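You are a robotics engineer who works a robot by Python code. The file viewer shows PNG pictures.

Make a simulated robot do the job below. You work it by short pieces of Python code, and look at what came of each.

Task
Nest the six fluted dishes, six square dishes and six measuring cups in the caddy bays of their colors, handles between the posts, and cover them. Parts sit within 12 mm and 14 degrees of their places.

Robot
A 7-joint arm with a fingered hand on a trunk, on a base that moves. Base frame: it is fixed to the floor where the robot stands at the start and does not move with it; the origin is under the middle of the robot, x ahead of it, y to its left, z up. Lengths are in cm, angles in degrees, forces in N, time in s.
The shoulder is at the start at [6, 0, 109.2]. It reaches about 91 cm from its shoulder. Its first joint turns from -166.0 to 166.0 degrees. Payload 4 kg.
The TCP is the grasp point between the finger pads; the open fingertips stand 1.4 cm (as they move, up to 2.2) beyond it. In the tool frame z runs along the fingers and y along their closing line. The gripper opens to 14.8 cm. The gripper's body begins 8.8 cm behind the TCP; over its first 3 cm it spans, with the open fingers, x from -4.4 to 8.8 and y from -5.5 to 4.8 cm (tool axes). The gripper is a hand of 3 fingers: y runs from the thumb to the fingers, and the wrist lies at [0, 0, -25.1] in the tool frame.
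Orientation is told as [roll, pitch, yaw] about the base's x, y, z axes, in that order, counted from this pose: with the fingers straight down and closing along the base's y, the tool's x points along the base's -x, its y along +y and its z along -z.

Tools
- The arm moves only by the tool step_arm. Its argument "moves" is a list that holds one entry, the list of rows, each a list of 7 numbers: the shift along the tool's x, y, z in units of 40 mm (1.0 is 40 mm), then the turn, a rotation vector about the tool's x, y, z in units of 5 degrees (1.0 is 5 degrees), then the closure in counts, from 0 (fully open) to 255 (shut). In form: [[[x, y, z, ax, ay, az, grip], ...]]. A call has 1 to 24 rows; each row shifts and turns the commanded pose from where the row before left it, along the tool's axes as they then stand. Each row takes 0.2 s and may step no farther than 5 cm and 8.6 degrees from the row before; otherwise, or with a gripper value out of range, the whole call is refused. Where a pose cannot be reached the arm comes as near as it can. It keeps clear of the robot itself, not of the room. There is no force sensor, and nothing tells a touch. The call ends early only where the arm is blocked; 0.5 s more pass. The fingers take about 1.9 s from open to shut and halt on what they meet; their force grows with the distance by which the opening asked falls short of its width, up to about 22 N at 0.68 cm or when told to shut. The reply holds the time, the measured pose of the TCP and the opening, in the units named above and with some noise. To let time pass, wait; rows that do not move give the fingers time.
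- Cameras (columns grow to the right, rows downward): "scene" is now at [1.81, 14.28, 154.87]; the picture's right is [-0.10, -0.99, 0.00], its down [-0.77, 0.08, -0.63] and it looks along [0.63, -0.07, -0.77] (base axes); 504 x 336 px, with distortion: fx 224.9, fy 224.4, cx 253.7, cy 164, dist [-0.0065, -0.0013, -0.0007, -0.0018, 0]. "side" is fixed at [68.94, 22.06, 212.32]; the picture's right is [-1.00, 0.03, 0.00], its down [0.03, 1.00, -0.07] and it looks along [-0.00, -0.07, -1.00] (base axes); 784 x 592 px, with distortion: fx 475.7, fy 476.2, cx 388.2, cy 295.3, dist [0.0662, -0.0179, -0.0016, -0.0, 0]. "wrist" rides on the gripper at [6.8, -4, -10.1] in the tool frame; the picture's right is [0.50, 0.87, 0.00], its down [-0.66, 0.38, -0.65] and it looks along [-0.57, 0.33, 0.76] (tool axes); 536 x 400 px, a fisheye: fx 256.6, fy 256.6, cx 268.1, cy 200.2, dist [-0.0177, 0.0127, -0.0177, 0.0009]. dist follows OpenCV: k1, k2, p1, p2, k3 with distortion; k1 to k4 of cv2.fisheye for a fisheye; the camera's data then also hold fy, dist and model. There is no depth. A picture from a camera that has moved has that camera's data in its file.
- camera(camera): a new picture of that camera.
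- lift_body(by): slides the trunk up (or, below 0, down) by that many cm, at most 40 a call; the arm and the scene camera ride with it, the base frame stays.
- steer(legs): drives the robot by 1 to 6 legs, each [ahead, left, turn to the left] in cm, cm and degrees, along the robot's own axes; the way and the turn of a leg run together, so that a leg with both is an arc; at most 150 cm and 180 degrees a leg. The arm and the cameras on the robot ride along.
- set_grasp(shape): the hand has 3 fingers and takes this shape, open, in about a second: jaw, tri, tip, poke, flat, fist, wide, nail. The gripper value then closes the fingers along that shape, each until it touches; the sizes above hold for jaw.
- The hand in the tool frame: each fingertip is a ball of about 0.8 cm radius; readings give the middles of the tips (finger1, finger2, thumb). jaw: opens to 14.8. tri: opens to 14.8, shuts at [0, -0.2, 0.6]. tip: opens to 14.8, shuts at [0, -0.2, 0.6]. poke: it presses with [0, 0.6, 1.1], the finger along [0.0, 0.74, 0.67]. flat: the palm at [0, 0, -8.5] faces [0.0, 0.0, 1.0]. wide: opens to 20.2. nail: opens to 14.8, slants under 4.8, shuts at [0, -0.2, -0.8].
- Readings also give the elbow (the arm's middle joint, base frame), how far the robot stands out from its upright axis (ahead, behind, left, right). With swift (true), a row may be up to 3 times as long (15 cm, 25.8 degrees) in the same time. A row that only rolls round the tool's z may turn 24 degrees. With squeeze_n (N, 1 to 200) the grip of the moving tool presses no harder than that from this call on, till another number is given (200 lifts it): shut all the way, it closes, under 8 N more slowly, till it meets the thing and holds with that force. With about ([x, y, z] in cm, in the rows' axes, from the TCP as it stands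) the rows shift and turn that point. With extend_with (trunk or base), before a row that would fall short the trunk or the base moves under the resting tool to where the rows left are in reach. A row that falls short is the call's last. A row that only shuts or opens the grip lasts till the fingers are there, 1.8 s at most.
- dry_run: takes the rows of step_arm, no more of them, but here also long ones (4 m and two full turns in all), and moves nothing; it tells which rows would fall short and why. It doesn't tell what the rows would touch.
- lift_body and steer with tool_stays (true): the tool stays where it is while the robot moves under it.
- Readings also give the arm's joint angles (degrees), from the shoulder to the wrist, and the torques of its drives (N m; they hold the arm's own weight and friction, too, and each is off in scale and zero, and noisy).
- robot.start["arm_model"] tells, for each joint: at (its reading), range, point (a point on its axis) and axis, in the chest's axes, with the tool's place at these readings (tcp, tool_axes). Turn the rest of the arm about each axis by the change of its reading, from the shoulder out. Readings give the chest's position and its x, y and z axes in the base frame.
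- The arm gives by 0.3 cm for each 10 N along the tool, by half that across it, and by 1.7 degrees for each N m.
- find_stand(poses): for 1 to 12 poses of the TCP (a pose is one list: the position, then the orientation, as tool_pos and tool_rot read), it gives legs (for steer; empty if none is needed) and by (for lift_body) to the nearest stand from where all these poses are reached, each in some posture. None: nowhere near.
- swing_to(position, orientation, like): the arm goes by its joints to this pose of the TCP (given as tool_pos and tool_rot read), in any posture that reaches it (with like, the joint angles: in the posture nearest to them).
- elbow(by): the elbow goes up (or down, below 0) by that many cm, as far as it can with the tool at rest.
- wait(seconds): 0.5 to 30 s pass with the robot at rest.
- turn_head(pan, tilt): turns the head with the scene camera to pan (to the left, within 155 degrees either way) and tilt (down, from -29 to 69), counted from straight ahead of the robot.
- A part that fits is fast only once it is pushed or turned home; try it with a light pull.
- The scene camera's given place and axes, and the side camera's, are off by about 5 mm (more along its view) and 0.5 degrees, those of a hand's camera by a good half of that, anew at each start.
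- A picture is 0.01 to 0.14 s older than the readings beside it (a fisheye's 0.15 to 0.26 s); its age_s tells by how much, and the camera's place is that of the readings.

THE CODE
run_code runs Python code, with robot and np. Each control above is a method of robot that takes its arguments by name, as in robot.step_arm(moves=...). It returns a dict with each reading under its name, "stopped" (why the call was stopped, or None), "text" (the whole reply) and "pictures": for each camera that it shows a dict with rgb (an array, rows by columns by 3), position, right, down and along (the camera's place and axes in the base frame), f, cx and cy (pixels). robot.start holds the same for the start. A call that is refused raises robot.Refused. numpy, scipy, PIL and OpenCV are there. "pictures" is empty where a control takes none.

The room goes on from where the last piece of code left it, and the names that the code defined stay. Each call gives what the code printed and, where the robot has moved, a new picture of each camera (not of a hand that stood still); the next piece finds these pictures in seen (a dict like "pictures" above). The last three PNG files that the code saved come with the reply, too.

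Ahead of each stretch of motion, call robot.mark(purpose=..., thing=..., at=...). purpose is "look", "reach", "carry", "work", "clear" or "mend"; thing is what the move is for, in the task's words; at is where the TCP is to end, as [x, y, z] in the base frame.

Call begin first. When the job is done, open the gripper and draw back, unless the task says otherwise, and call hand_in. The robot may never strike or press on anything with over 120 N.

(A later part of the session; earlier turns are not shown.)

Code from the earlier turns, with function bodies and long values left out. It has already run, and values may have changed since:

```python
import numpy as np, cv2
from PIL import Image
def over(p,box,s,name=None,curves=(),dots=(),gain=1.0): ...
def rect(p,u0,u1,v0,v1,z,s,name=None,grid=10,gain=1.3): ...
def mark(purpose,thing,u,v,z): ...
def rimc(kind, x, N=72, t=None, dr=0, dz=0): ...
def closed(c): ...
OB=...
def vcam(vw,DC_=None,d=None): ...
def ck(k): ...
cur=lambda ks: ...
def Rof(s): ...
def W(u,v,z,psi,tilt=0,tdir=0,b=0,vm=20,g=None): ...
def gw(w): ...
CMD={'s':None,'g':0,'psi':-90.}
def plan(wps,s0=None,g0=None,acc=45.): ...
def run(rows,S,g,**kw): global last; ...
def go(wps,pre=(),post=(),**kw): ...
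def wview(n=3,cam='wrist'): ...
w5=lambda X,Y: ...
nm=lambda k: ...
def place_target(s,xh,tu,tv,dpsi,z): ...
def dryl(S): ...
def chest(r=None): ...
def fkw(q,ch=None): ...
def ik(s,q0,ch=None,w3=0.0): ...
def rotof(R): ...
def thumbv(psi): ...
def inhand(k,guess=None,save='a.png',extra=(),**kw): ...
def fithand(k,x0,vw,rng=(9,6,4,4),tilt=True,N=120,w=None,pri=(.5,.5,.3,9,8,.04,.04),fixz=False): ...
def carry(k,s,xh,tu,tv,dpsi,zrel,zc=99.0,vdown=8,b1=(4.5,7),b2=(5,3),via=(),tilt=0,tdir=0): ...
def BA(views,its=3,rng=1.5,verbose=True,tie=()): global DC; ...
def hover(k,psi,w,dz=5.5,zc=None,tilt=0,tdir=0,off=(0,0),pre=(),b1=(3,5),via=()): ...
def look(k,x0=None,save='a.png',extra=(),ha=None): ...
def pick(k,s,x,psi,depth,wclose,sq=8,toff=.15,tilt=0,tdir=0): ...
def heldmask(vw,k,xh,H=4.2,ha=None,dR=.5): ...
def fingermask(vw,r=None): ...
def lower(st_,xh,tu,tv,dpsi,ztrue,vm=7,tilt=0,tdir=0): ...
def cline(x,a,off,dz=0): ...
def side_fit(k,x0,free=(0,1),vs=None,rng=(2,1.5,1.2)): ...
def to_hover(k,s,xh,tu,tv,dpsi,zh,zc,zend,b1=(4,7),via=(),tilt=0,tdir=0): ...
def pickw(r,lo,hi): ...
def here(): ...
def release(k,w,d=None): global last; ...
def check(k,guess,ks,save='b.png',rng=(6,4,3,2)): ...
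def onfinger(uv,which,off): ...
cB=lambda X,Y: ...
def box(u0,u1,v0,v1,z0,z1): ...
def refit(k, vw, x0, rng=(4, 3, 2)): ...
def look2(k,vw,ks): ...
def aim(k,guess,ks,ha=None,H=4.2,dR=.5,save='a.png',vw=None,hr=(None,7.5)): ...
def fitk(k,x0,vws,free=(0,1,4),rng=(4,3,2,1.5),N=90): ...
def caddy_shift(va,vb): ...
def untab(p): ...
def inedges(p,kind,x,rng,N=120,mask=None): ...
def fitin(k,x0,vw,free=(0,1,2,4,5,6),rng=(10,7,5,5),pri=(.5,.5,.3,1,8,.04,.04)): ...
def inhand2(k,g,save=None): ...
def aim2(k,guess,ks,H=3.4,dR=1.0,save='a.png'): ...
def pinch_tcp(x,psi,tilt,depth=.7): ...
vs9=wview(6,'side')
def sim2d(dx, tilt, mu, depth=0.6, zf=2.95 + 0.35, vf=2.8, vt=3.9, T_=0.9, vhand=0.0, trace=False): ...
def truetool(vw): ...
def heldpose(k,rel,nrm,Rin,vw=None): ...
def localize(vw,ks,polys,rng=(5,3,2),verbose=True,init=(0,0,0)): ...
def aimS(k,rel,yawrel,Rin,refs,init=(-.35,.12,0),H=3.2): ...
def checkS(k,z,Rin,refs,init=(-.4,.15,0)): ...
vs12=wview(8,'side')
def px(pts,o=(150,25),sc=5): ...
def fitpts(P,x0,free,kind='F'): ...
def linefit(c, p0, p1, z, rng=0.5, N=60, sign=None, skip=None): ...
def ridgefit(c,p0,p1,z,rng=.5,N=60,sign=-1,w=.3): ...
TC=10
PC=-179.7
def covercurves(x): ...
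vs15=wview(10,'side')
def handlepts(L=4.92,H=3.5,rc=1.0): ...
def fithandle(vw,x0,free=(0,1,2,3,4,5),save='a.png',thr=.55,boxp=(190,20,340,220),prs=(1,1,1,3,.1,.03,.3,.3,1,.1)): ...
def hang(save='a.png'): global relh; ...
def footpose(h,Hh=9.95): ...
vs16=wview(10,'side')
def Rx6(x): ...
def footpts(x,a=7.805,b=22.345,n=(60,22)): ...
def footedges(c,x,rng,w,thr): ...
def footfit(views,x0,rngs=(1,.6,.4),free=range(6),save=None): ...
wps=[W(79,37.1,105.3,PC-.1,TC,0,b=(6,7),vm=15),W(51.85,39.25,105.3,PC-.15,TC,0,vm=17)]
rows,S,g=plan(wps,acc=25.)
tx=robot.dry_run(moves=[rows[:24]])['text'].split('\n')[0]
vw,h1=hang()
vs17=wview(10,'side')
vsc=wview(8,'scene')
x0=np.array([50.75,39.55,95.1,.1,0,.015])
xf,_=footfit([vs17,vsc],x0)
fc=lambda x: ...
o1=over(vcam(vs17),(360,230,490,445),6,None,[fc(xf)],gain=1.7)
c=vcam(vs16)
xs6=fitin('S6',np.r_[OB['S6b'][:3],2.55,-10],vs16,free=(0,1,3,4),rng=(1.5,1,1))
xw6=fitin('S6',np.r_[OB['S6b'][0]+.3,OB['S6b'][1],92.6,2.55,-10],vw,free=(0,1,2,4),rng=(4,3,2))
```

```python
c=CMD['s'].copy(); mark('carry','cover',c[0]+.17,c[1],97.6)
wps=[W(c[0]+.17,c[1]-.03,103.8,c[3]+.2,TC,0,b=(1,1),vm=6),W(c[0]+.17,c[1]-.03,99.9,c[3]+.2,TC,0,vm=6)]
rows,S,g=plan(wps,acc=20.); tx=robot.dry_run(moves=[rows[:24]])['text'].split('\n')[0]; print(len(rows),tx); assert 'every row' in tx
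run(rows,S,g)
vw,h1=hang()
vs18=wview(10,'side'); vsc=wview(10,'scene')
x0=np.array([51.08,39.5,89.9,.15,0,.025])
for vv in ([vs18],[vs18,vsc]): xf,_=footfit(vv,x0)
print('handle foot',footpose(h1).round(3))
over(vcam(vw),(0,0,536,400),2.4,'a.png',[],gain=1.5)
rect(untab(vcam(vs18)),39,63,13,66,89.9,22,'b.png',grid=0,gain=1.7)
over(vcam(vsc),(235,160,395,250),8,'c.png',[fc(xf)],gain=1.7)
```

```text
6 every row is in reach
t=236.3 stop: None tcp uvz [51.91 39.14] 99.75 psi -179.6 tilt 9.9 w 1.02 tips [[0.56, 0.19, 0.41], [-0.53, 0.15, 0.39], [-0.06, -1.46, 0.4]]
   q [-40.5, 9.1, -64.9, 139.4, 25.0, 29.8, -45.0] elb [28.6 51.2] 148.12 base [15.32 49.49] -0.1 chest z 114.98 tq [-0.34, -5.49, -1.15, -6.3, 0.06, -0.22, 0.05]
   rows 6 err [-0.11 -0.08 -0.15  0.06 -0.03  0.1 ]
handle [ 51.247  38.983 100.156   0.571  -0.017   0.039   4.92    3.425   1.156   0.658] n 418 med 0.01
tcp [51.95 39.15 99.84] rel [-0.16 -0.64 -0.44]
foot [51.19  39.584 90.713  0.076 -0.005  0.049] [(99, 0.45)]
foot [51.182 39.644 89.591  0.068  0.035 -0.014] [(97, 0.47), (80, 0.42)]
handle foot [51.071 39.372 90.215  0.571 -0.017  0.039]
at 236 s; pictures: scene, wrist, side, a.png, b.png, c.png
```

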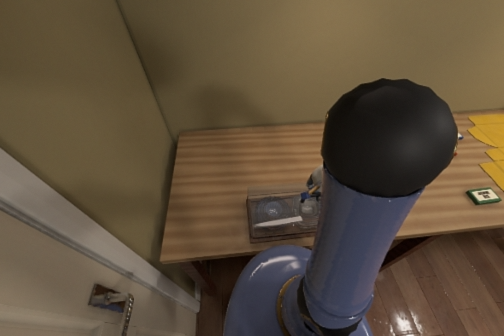

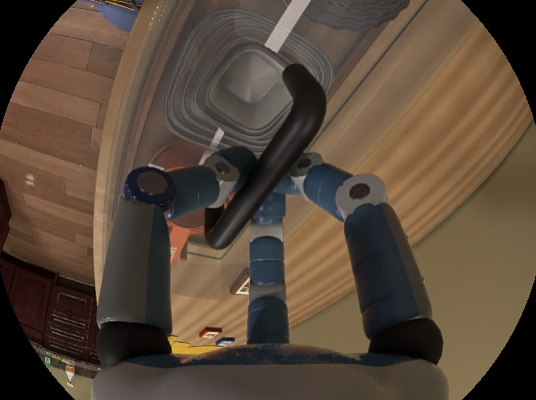

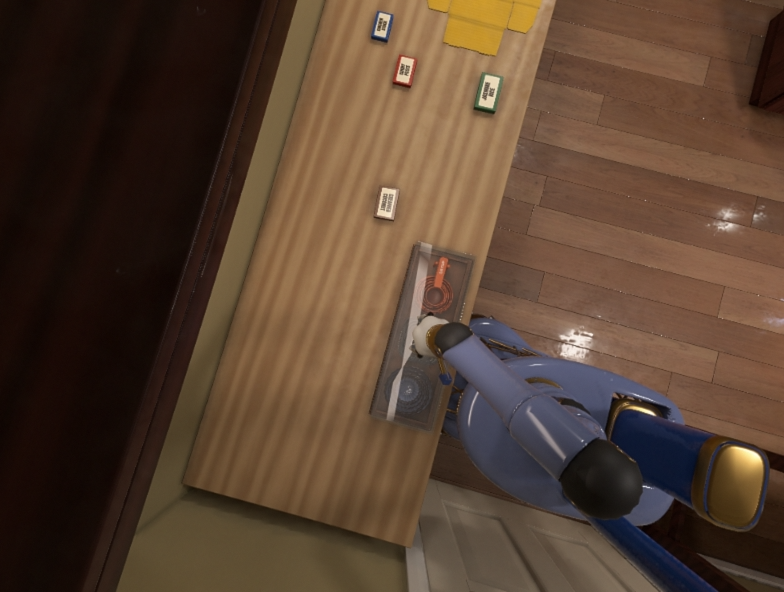

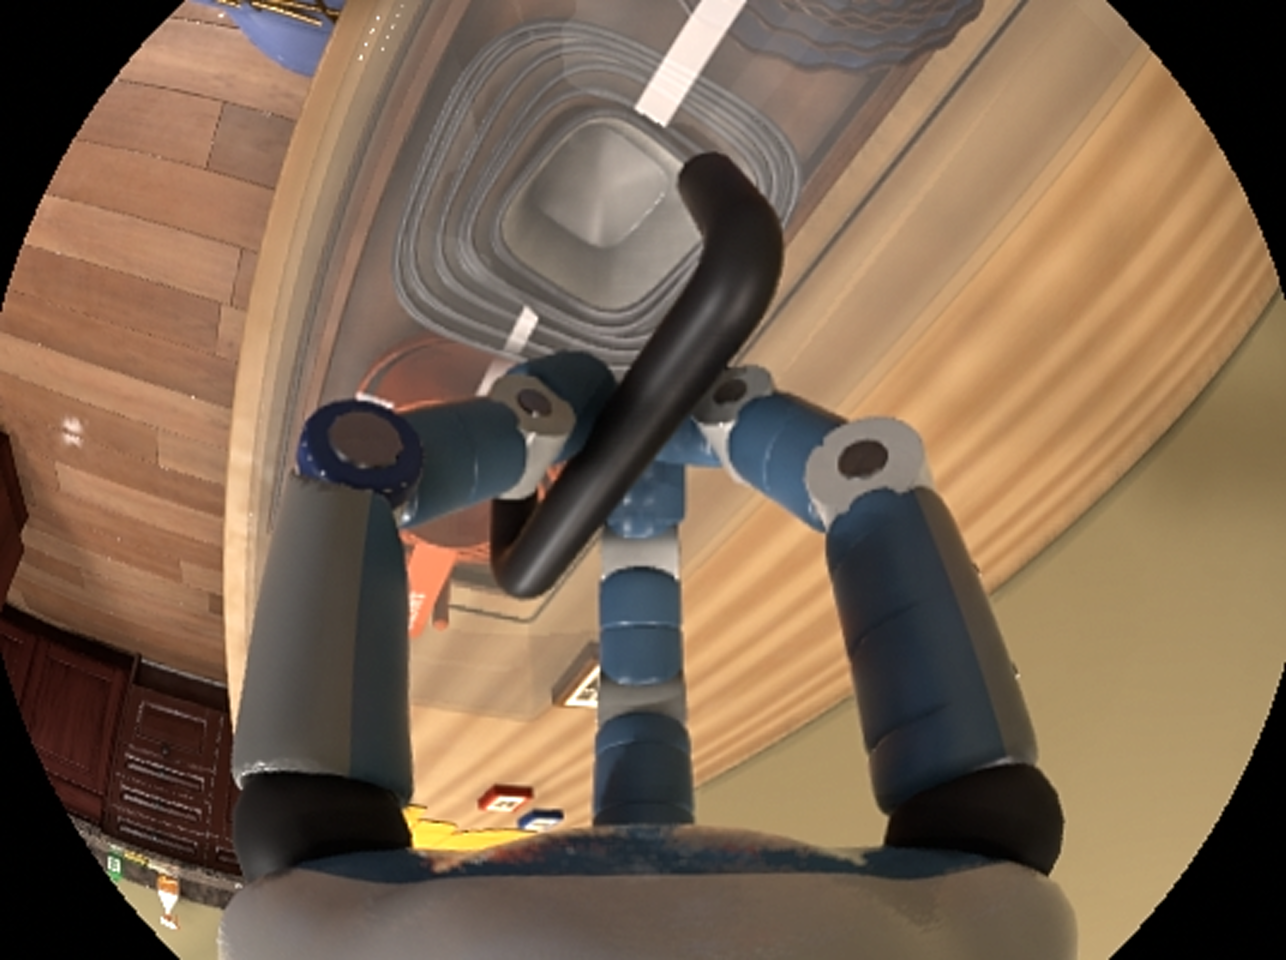

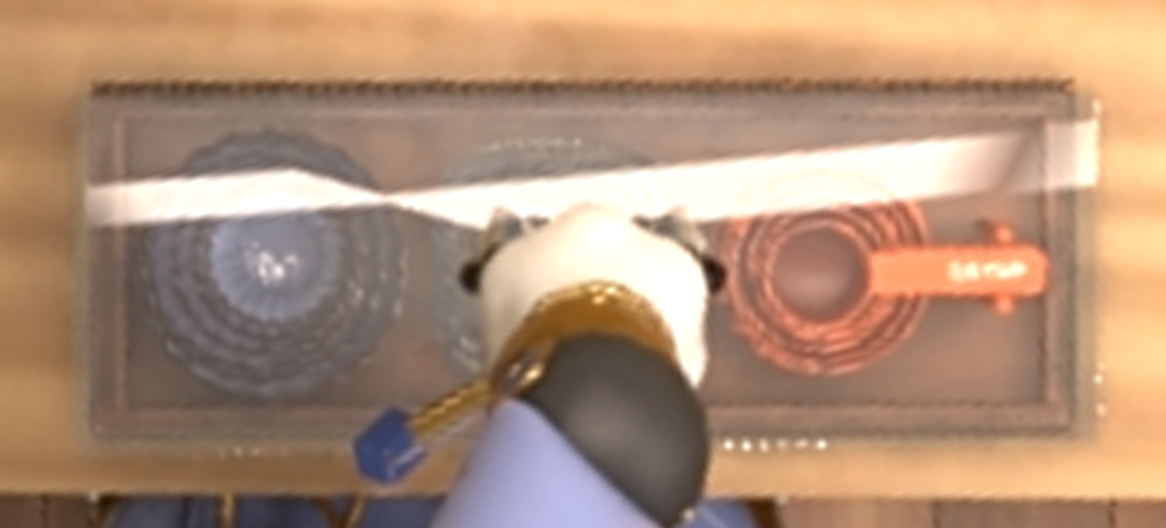

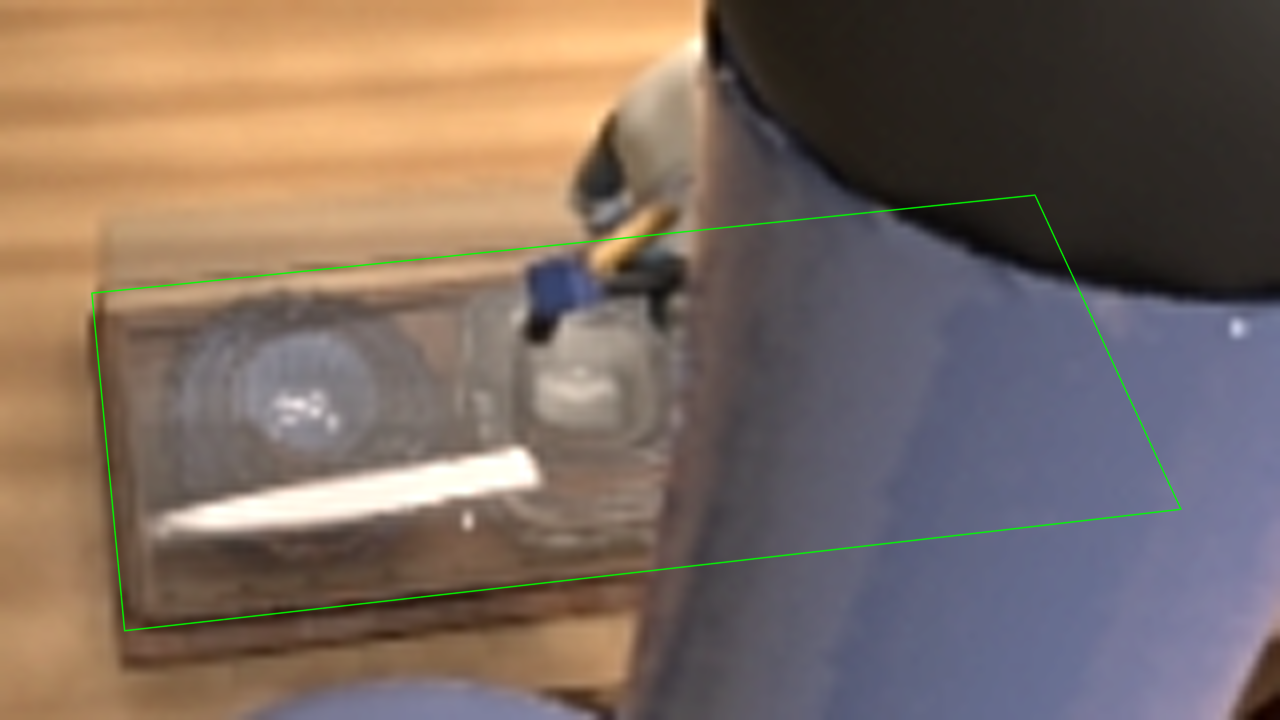

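```python
def handle_side(vs,z):
    im=rect(untab(vcam(vs)),48,54,31,48,z,40,grid=0,gain=1).astype(float)[...,0]
    out=[]
    for sl in (slice(60,150),slice(530,620)):
        a=im[:,sl]; w=np.clip(55-a,0,None); ys,xs=np.nonzero(w>0); 
        out.append([54-(np.average(ys,weights=w[ys,xs])+.5)/40, 48-((xs.min() if sl.start<100 else xs.max())+sl.start+.5)/40])
    return np.array(out)
print(handle_side(vs17,104.7).round(2).tolist(),handle_side(vs18,99.3).round(2).tolist())
best=[]
for dz in (-.6,-.3,0):
    localize(vw,['S1b','S3b','S6b','F1b'],fingermask(vw),init=(-.2,.1,dz))
over(vcam(vw),(90,0,430,280),3.6,'a.png',cur(['S1b','S6b','F1b'])+[(np.array([[u,v,z] for v in np.linspace(17,62,60)]),(255,255,0)) for u,z in [(42.75,87.65),(59.4,87.65)]],gain=1.6)
```

```text
[[50.96, 44.94], [50.99, 33.84]] [[51.07, 44.71], [51.24, 33.66]]
   loc [('S1b', 19), ('S3b', 42), ('S6b', 52), ('F1b', 15)] shift [-0.14  0.14 -0.52] [-0.05  0.03 -0.03] med 0.6
   loc [('S1b', 50), ('S3b', 56), ('S6b', 50), ('F1b', 21)] shift [-0.51  0.09  0.41] [-0.02 -0.   -0.02] med 0.45
   loc [('S1b', 48), ('S3b', 58), ('S6b', 50), ('F1b', 23)] shift [-0.52  0.09  0.4 ] [-0.02 -0.01 -0.02] med 0.47
at 236 s; pictures: a.png
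```

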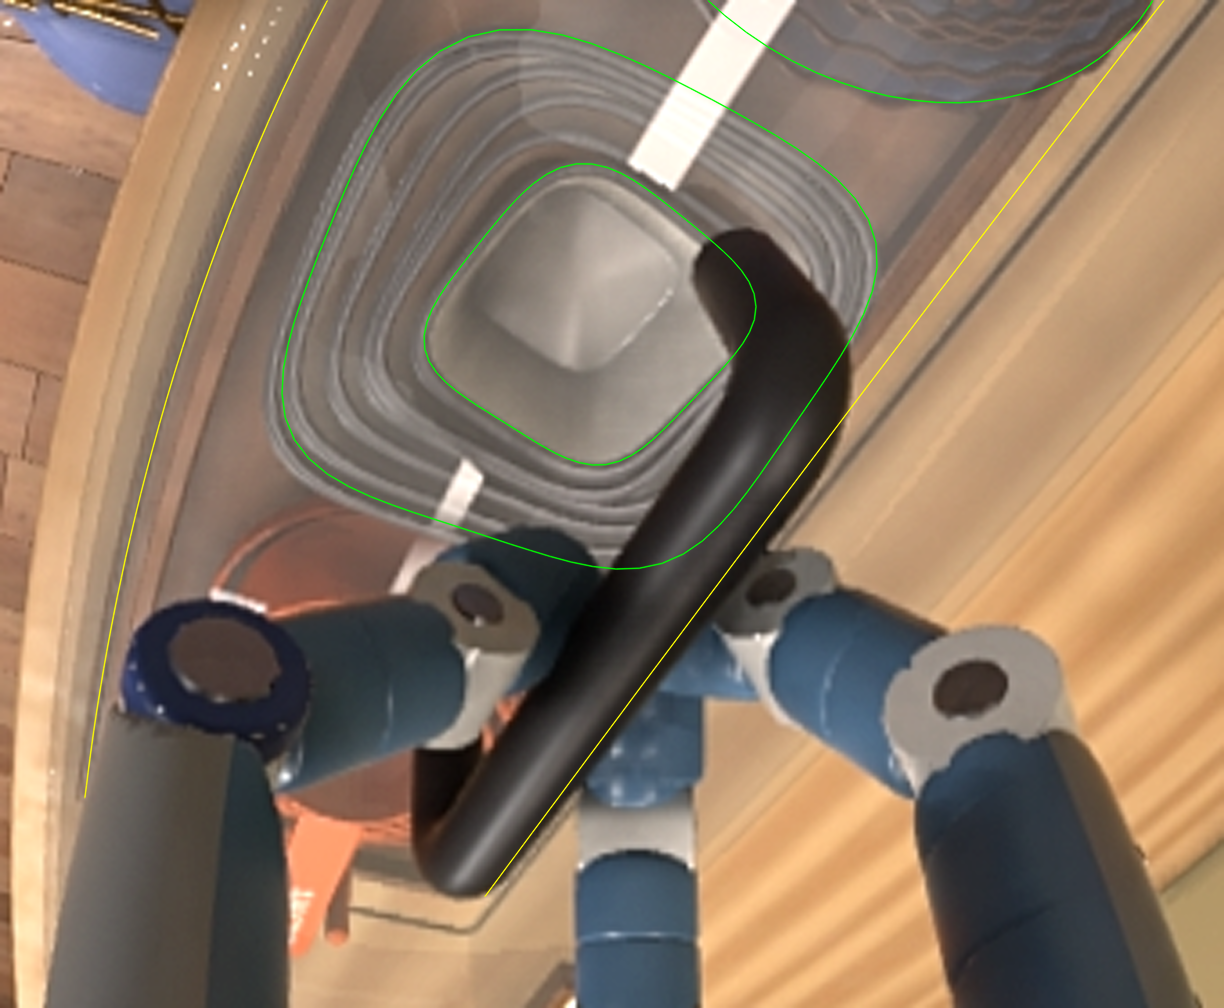

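```python
c=CMD['s'].copy(); mark('carry','cover',c[0]-.05,c[1]+.25,c[2]-2.4)
wps=[W(c[0]-.05,c[1]+.12,c[2]-.6,c[3],TC,0,b=(.3,.3),vm=3),W(c[0]-.05,c[1]+.12,c[2]-1.6,c[3],TC,0,b=(.3,.3),vm=3),W(c[0]-.05,c[1]+.27,c[2]-2.35,c[3],TC,0,vm=2)]
go(wps)
vw,h1=hang()
vs19=wview(10,'side'); vsc=wview(10,'scene')
print('handle foot',footpose(h1).round(3),handle_side(vs19,97.0).round(2).tolist())
over(vcam(vw),(0,0,536,400),2.4,'a.png',[],gain=1.5)
rect(untab(vcam(vs19)),39,63,13,66,87.8,22,'b.png',grid=0,gain=1.7)
over(vcam(vsc),(235,170,335,250),12,'c.png',[],gain=1.9)
```

```text
t=237.5 stop: None tcp uvz [51.83 39.42] 97.61 psi -179.6 tilt 10.0 w 1.02 tips [[0.56, 0.19, 0.41], [-0.5, 0.11, 0.41], [-0.02, -1.45, 0.4]]
   q [-33.1, 13.2, -57.4, 140.7, 34.6, 26.8, -53.6] elb [30.9 52.3] 147.43 base [15.32 49.49] -0.1 chest z 114.98 tq [-0.61, -6.1, -1.12, -5.23, 0.18, -0.11, 0.02]
   rows 5 err [-0.14 -0.07  0.06  0.07 -0.13 -0.  ]
handle [51.192 39.333 98.03   0.392 -0.027  0.029  4.92   3.425  1.156  0.658] n 423 med 0.01
tcp [51.89 39.5  97.66] rel [-0.17 -0.62 -0.48]
handle foot [50.925 39.621 88.088  0.392 -0.027  0.029] [[51.18, 45.01], [51.24, 33.84]]
at 237 s; pictures: scene, wrist, side, a.png, b.png, c.png
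```

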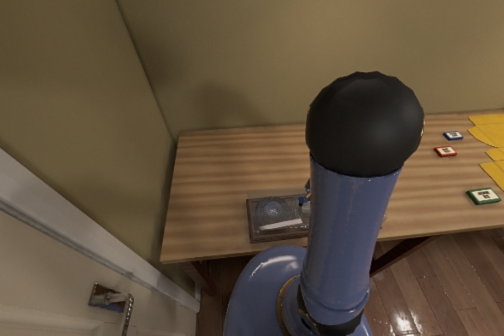

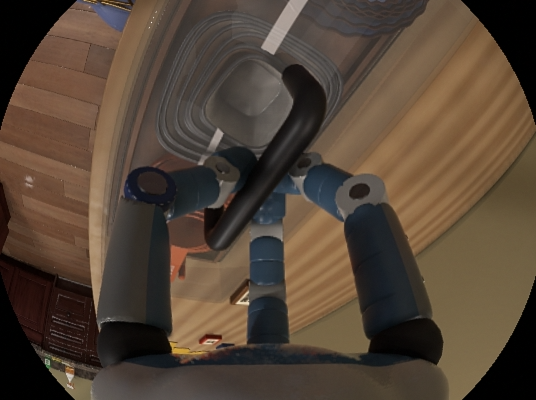

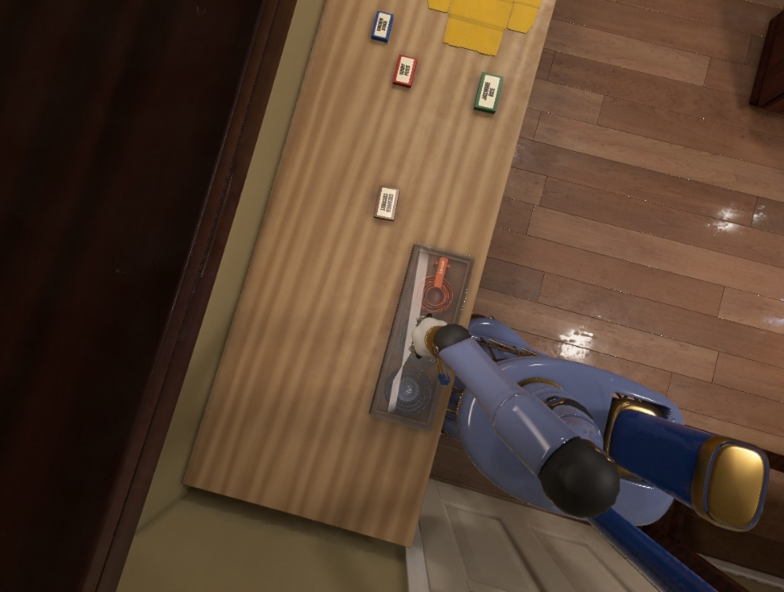

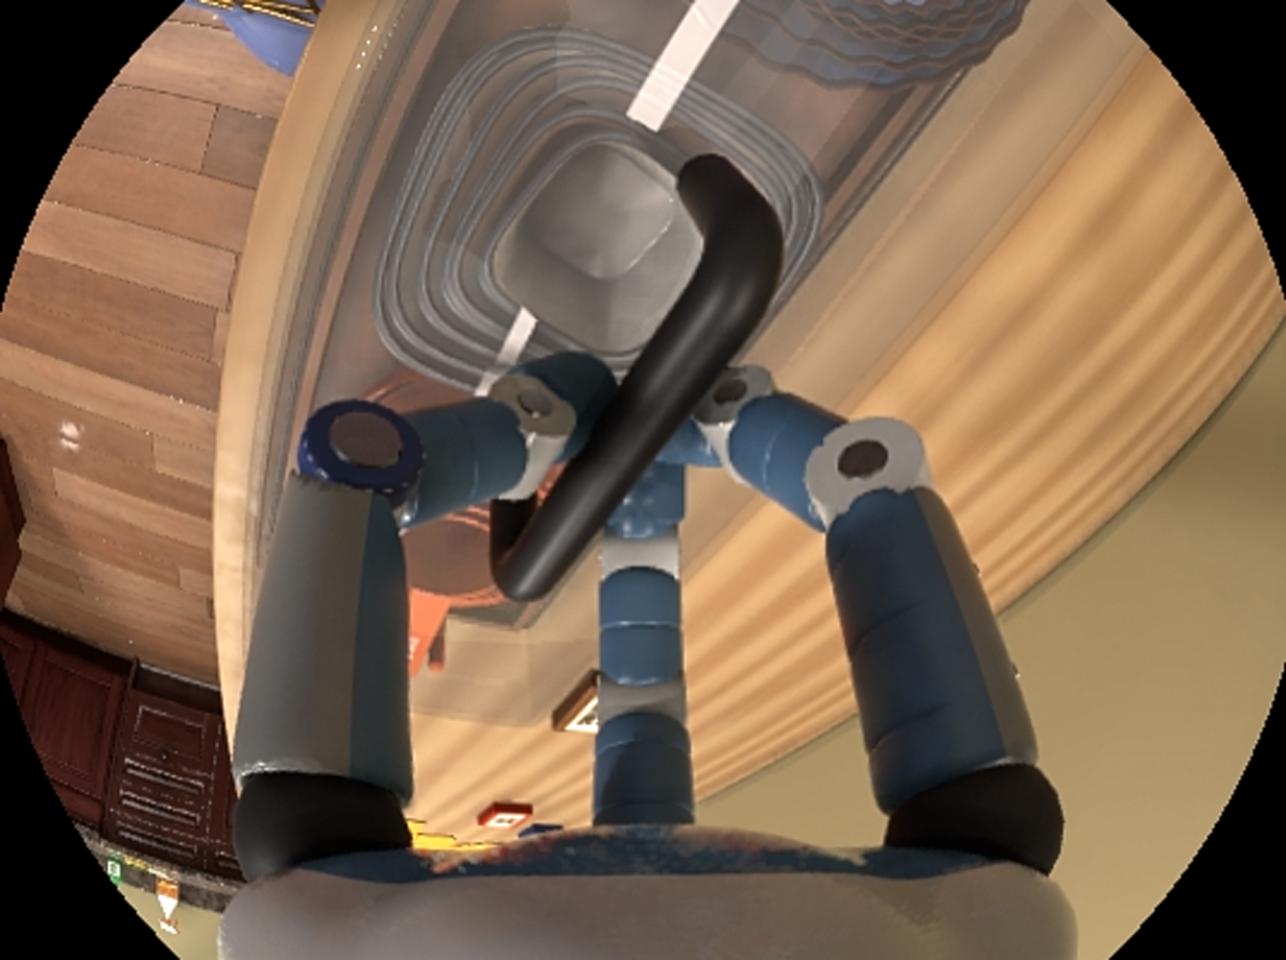

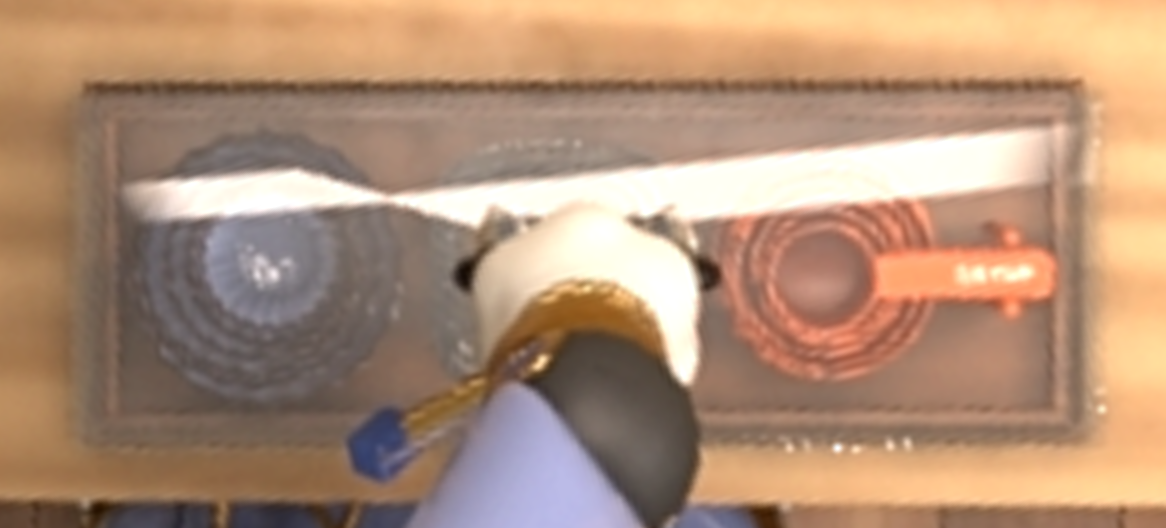

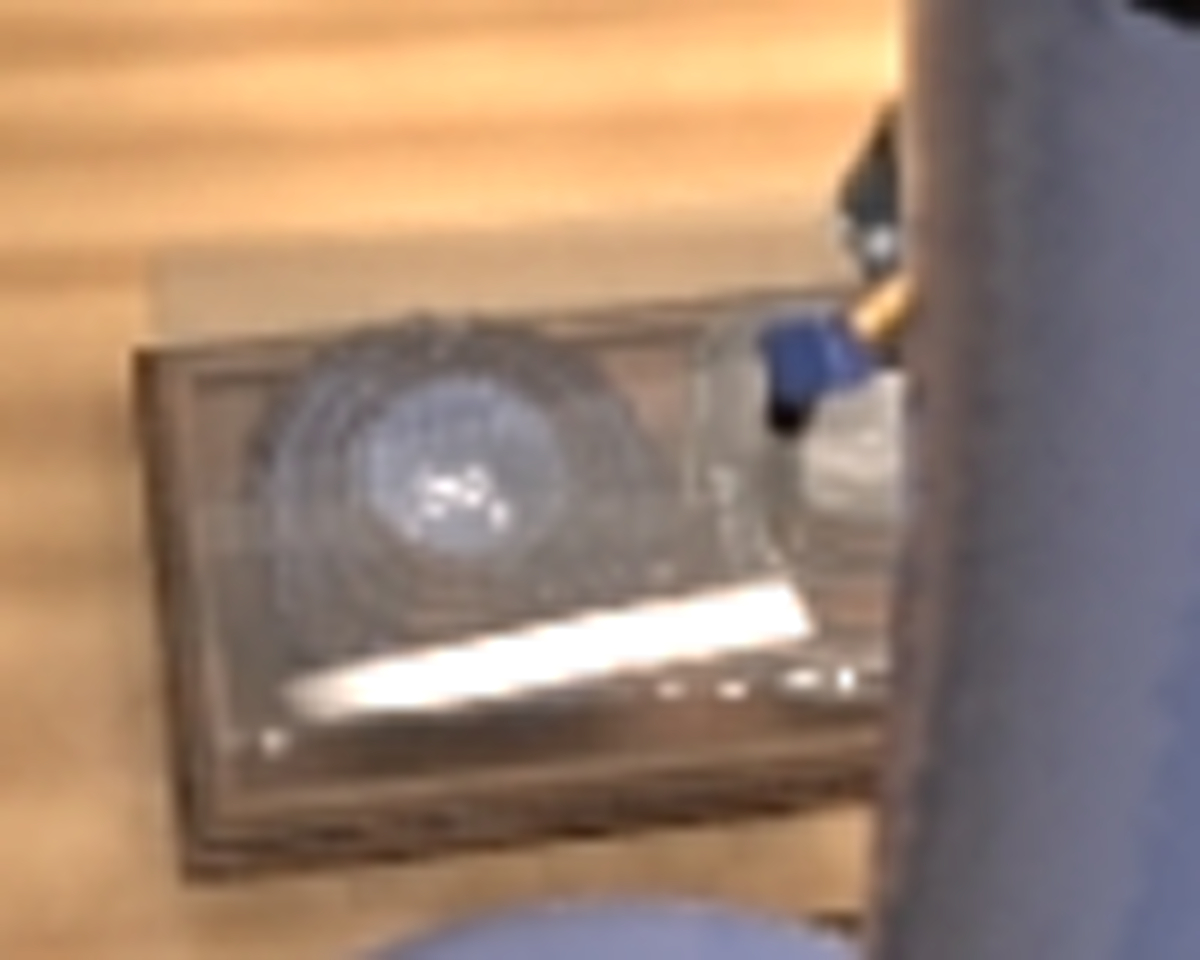

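```python
c=CMD['s'].copy(); mark('carry','cover',c[0]-.05,c[1]+.05,c[2]-.42)
go([W(c[0]-.05,c[1]+.05,c[2]-.42,c[3],TC,0,vm=2)])
vw,h1=hang()
vs19=wview(10,'side'); vsc=wview(10,'scene')
print('handle foot',footpose(h1).round(3),handle_side(vs19,96.9).round(2).tolist())
over(vcam(vw),(0,0,536,400),2.4,'a.png',[],gain=1.5)
over(vcam(vsc),(235,170,335,250),12,'c.png',[],gain=1.9)
```

```text
t=238.1 stop: None tcp uvz [51.93 39.39] 97.15 psi -179.6 tilt 9.9 w 0.94 tips [[0.51, 0.07, 0.42], [-0.45, 0.03, 0.45], [-0.05, -1.08, 0.27]]
   q [-31.2, 14.1, -55.6, 141.0, 36.8, 26.2, -55.7] elb [31.4 52.3] 147.08 base [15.32 49.49] -0.1 chest z 114.98 tq [-0.46, -6.94, -1.36, -4.34, 0.07, -0.15, 0.01]
   rows 2 err [ 0.01 -0.15  0.02  0.06 -0.03  0.1 ]
handle [51.312 39.266 97.939  0.453 -0.03   0.018  4.92   3.425  1.156  0.658] n 437 med 0.01
tcp [51.95 39.44 97.22] rel [-0.17 -0.51 -0.82]
handle foot [51.013 39.441 87.995  0.453 -0.03   0.018] [[51.2, 45.04], [51.26, 33.86]]
at 238 s; pictures: scene, wrist, side, a.png, c.png
```

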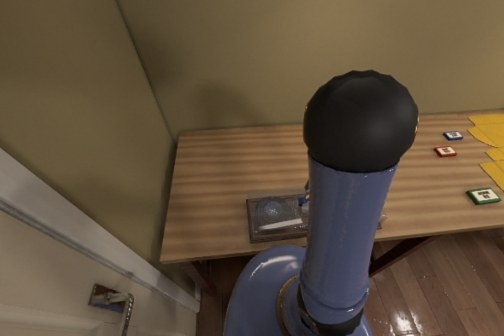

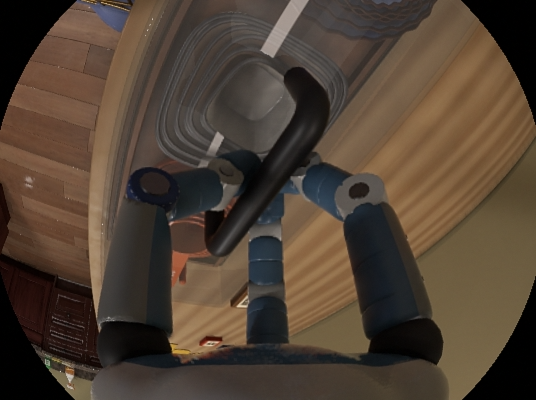

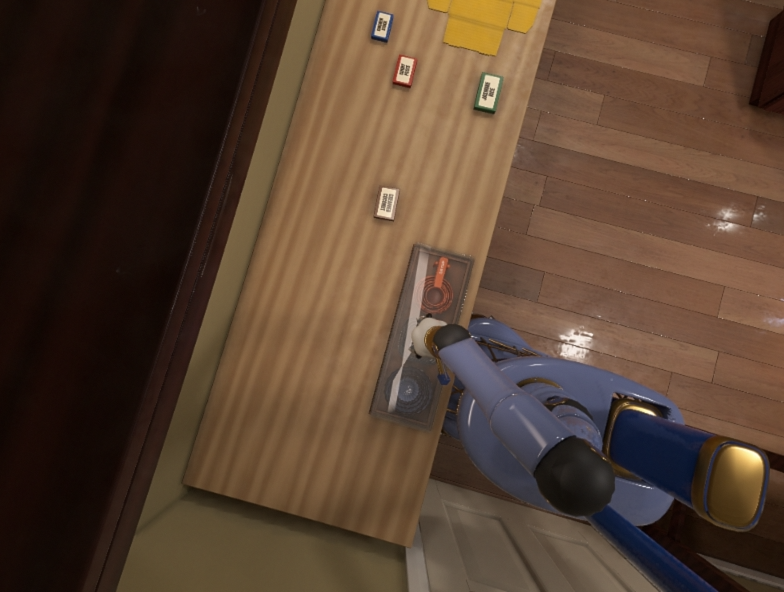

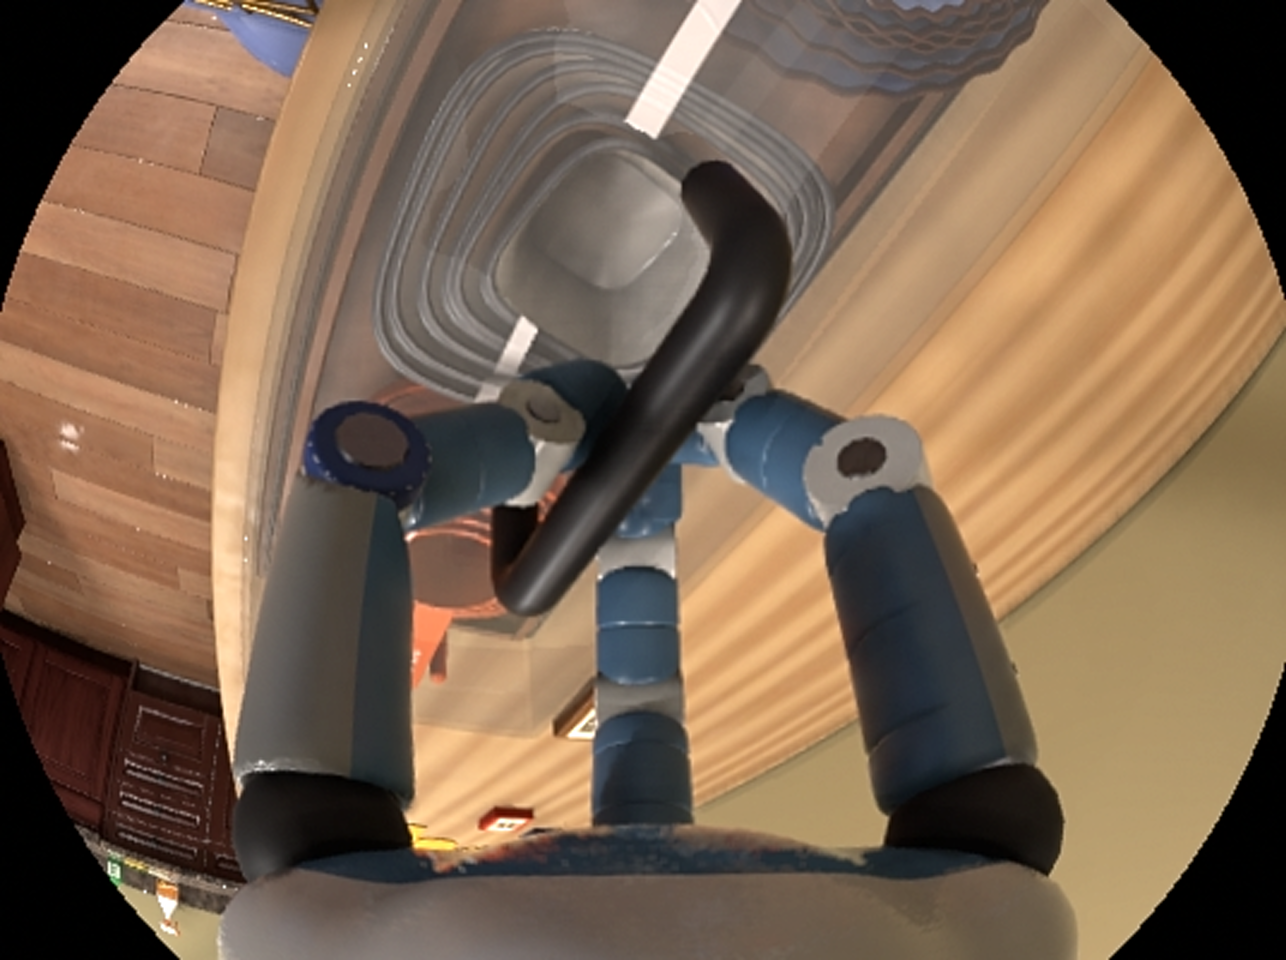

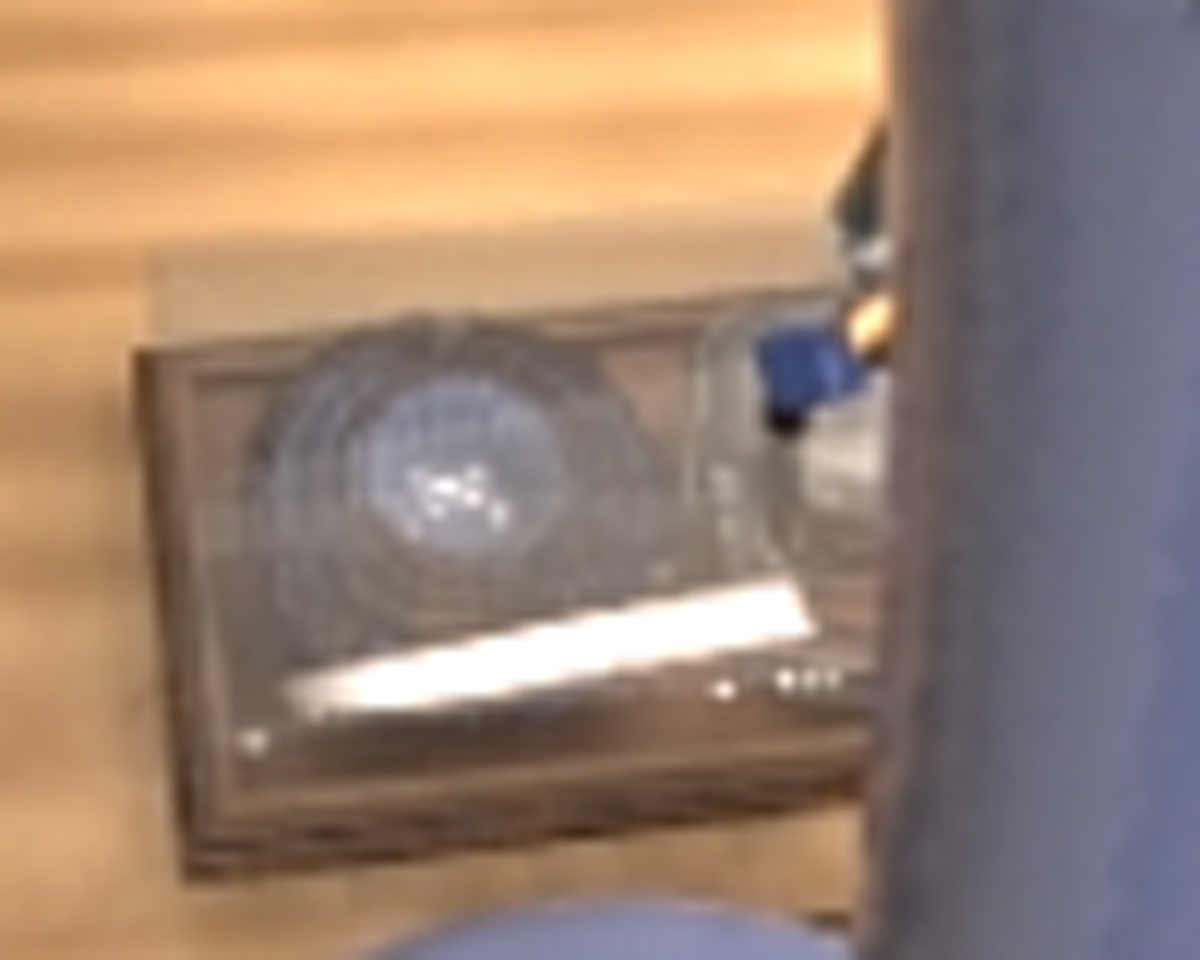

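```python
c=CMD['s'].copy(); Rn=Rof(c); up=c[:3]-6*Rn[:,2]
mark('clear','cover',*up)
go([W(*up,c[3],TC,0,vm=10)],pre=[gw(5.5)])
vw=wview(8); t_,Rh=truetool(vw)
h=h1.copy(); h=fithandle(vw,h,free=(0,1,2,3,4,5),boxp=(190,10,340,220),save=None)
vs20=wview(10,'side'); vsc=wview(10,'scene')
over(vcam(vw),(0,0,536,400),2.4,'a.png',[],gain=1.5)
rect(untab(vcam(vs20)),39,63,13,66,87.8,22,'b.png',grid=0,gain=1.7)
over(vcam(vsc),(235,170,395,255),8,'c.png',[],gain=1.9)
```

```text
t=240.2 stop: None tcp uvz [50.89 39.52] 102.96 psi -179.6 tilt 10.0 w 5.51 tips [[2.95, 1.76, 0.61], [-3.02, 1.71, 0.58], [-0.02, -3.6, 0.58]]
   q [-52.1, -6.9, -70.5, 139.0, -5.9, 33.9, -14.7] elb [22.4 45.2] 148.5 base [15.33 49.49] -0.1 chest z 114.94 tq [0.49, -0.85, 0.69, -5.49, 0.01, -0.2, 0.01]
   rows 5 err [ 0.01 -0.02 -0.08  0.06 -0.03 -0.  ]
handle [51.405 39.435 98.119  0.449 -0.016  0.02   4.92   3.425  1.156  0.658] n 435 med 0.012
at 240 s; pictures: scene, wrist, side, a.png, b.png, c.png
```

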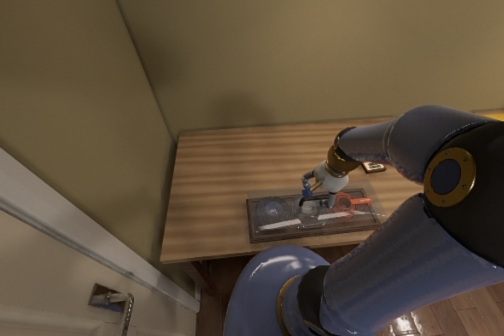

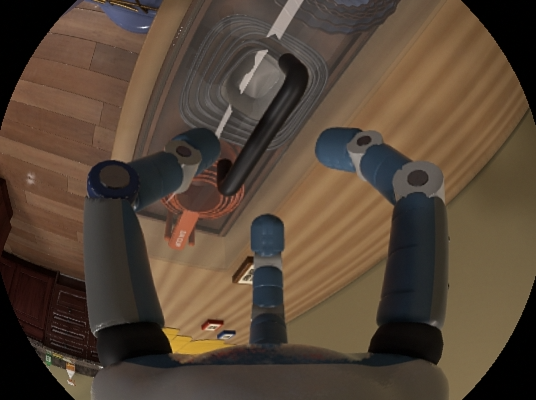

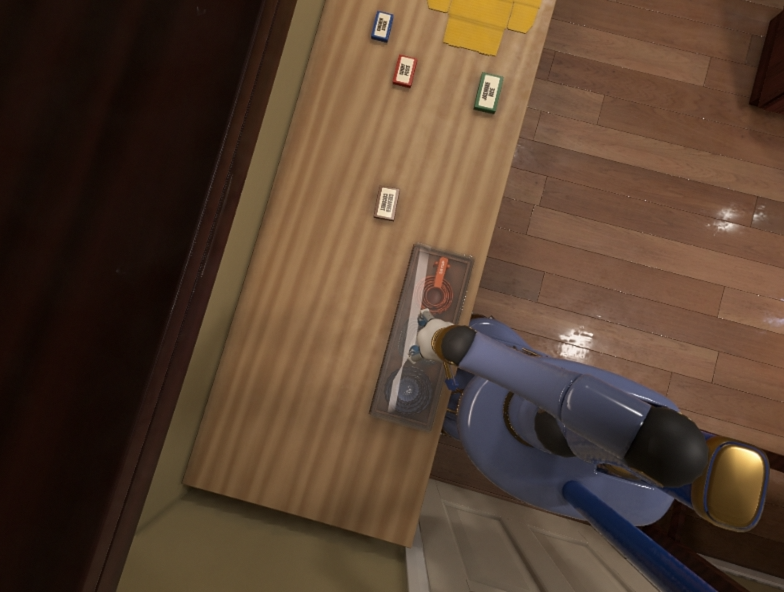

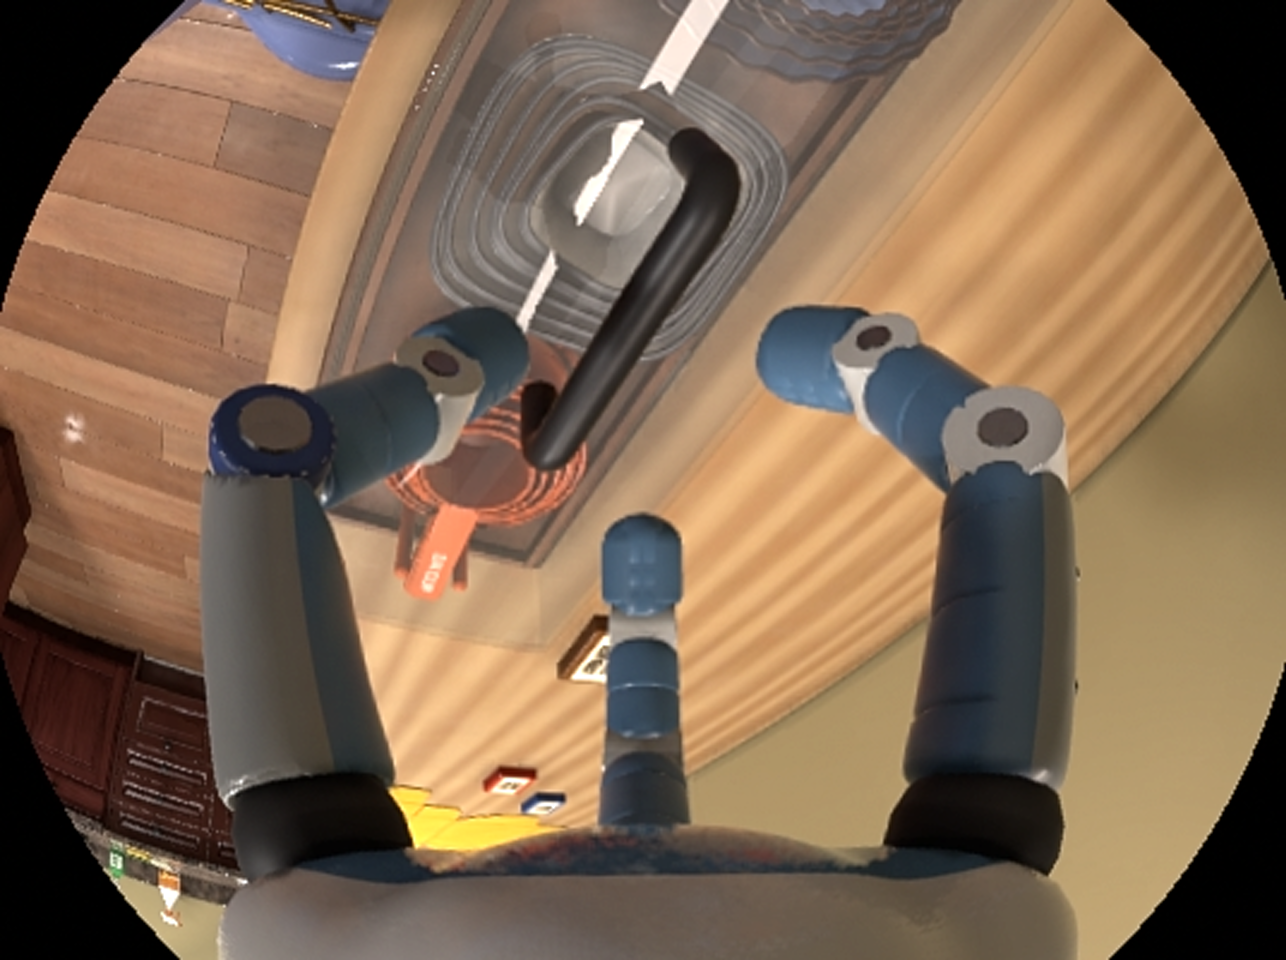

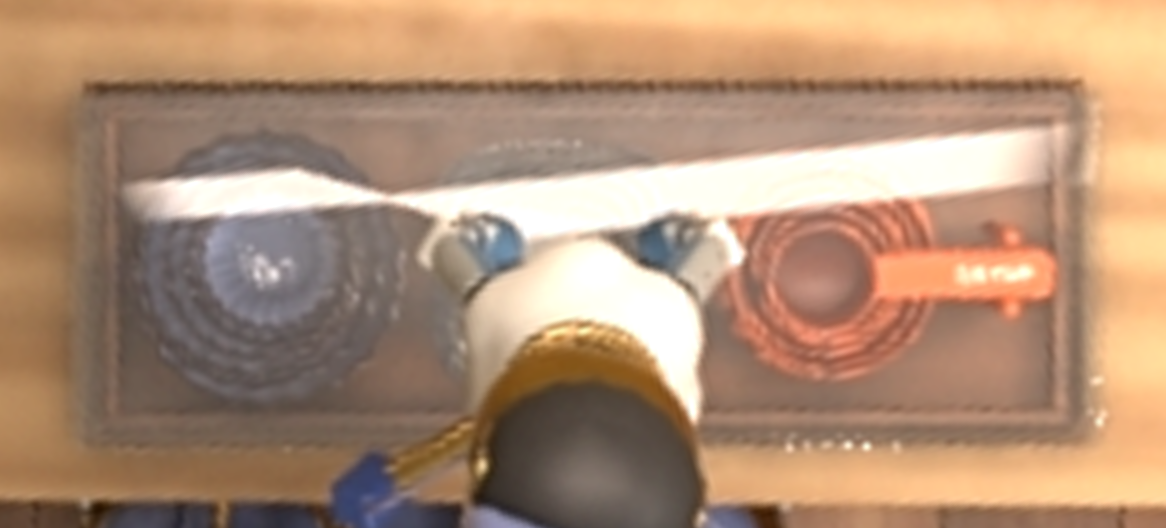

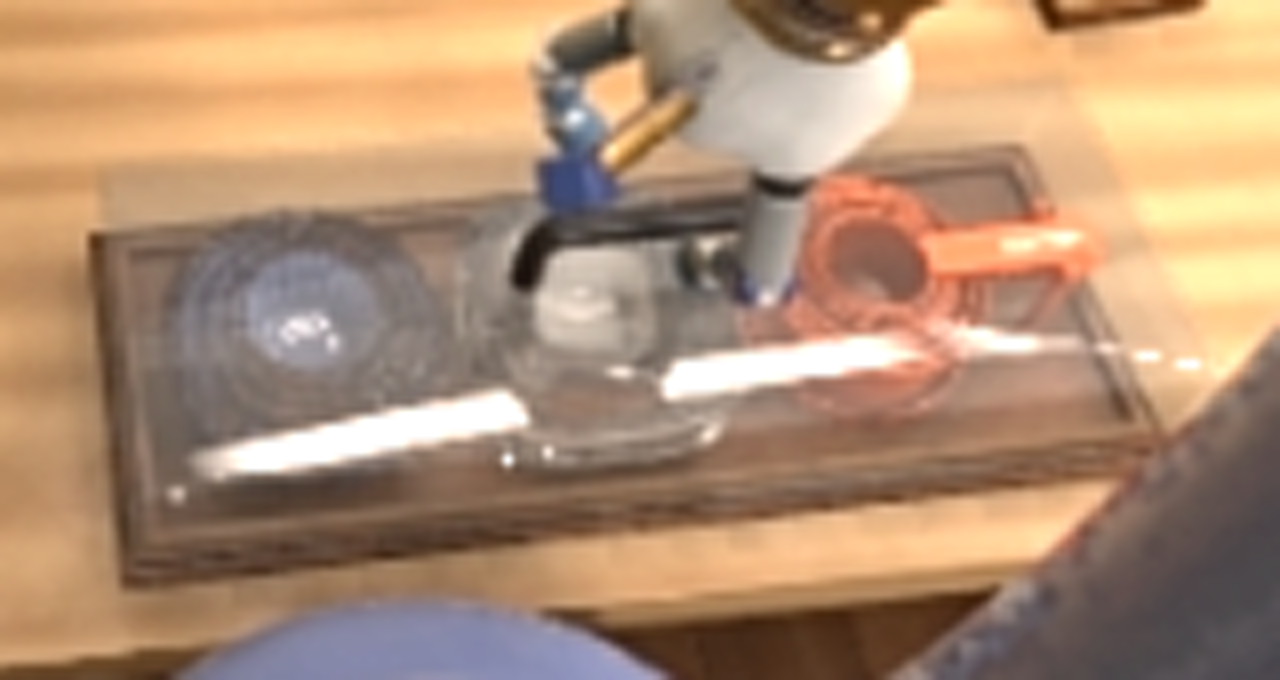

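```python
c=CMD['s'].copy(); mark('clear','cover',50,63,112)
wps=[W(c[0],c[1]+4,107,c[3],TC,0,b=(3,6),vm=16),W(50,63,112,c[3]+20,5,0,g=0,vm=20)]
rows,S,g=plan(wps); tx=robot.dry_run(moves=[rows[:24]])['text'].split('\n')[0]; print(len(rows),tx); assert 'every row' in tx
run(rows,S,g)
vs21=wview(10,'side'); vsc=wview(10,'scene'); vw=wview(6)
c9=vcam(vs21)
print(handle_side(vs21,96.9).round(2).tolist())
for nm_,p0,p1,sg in [('near',(42.75,18),(42.75,52),1),('far',(59.35,18),(59.35,52),-1),('right',(44,16.6),(58,16.6),-1)]:
    print(nm_,[np.round(a,2).tolist() for a in linefit(c9,p0,p1,87.65,sign=sg)])
rect(untab(c9),39,63,13,66,92.3,22,'a.png',grid=0,gain=1.5)
over(vcam(vw),(0,0,536,400),2.4,'b.png',[],gain=1.4)
over(vcam(vsc),(235,170,395,255),8,'c.png',[],gain=1.7)
```

```text
9 every row is in reach
t=242.5 stop: None tcp uvz [49.78 62.84] 111.82 psi -159.9 tilt 4.9 w 14.75 tips [[7.08, 4.14, 0.59], [-7.05, 4.12, 0.69], [0.02, -8.16, 0.61]]
   q [-56.4, -8.0, -26.9, 125.0, -7.3, 58.0, 13.1] elb [21.9 47.5] 148.97 base [15.32 49.49] -0.1 chest z 114.95 tq [-0.42, -4.71, 0.85, -6.11, 0.06, -0.17, 0.0]
   rows 9 err [-0.22 -0.16 -0.18 -0.28 -0.11  0.06]
[[51.14, 45.04], [51.2, 33.89]]
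near [[42.71, 35.0], 90.22, 0.02]
far [[59.31, 35.0], 90.14, 0.01]
right [[51.0, 16.72], 0.05, 0.02]
at 242 s; pictures: scene, wrist, side, a.png, b.png, c.png
```

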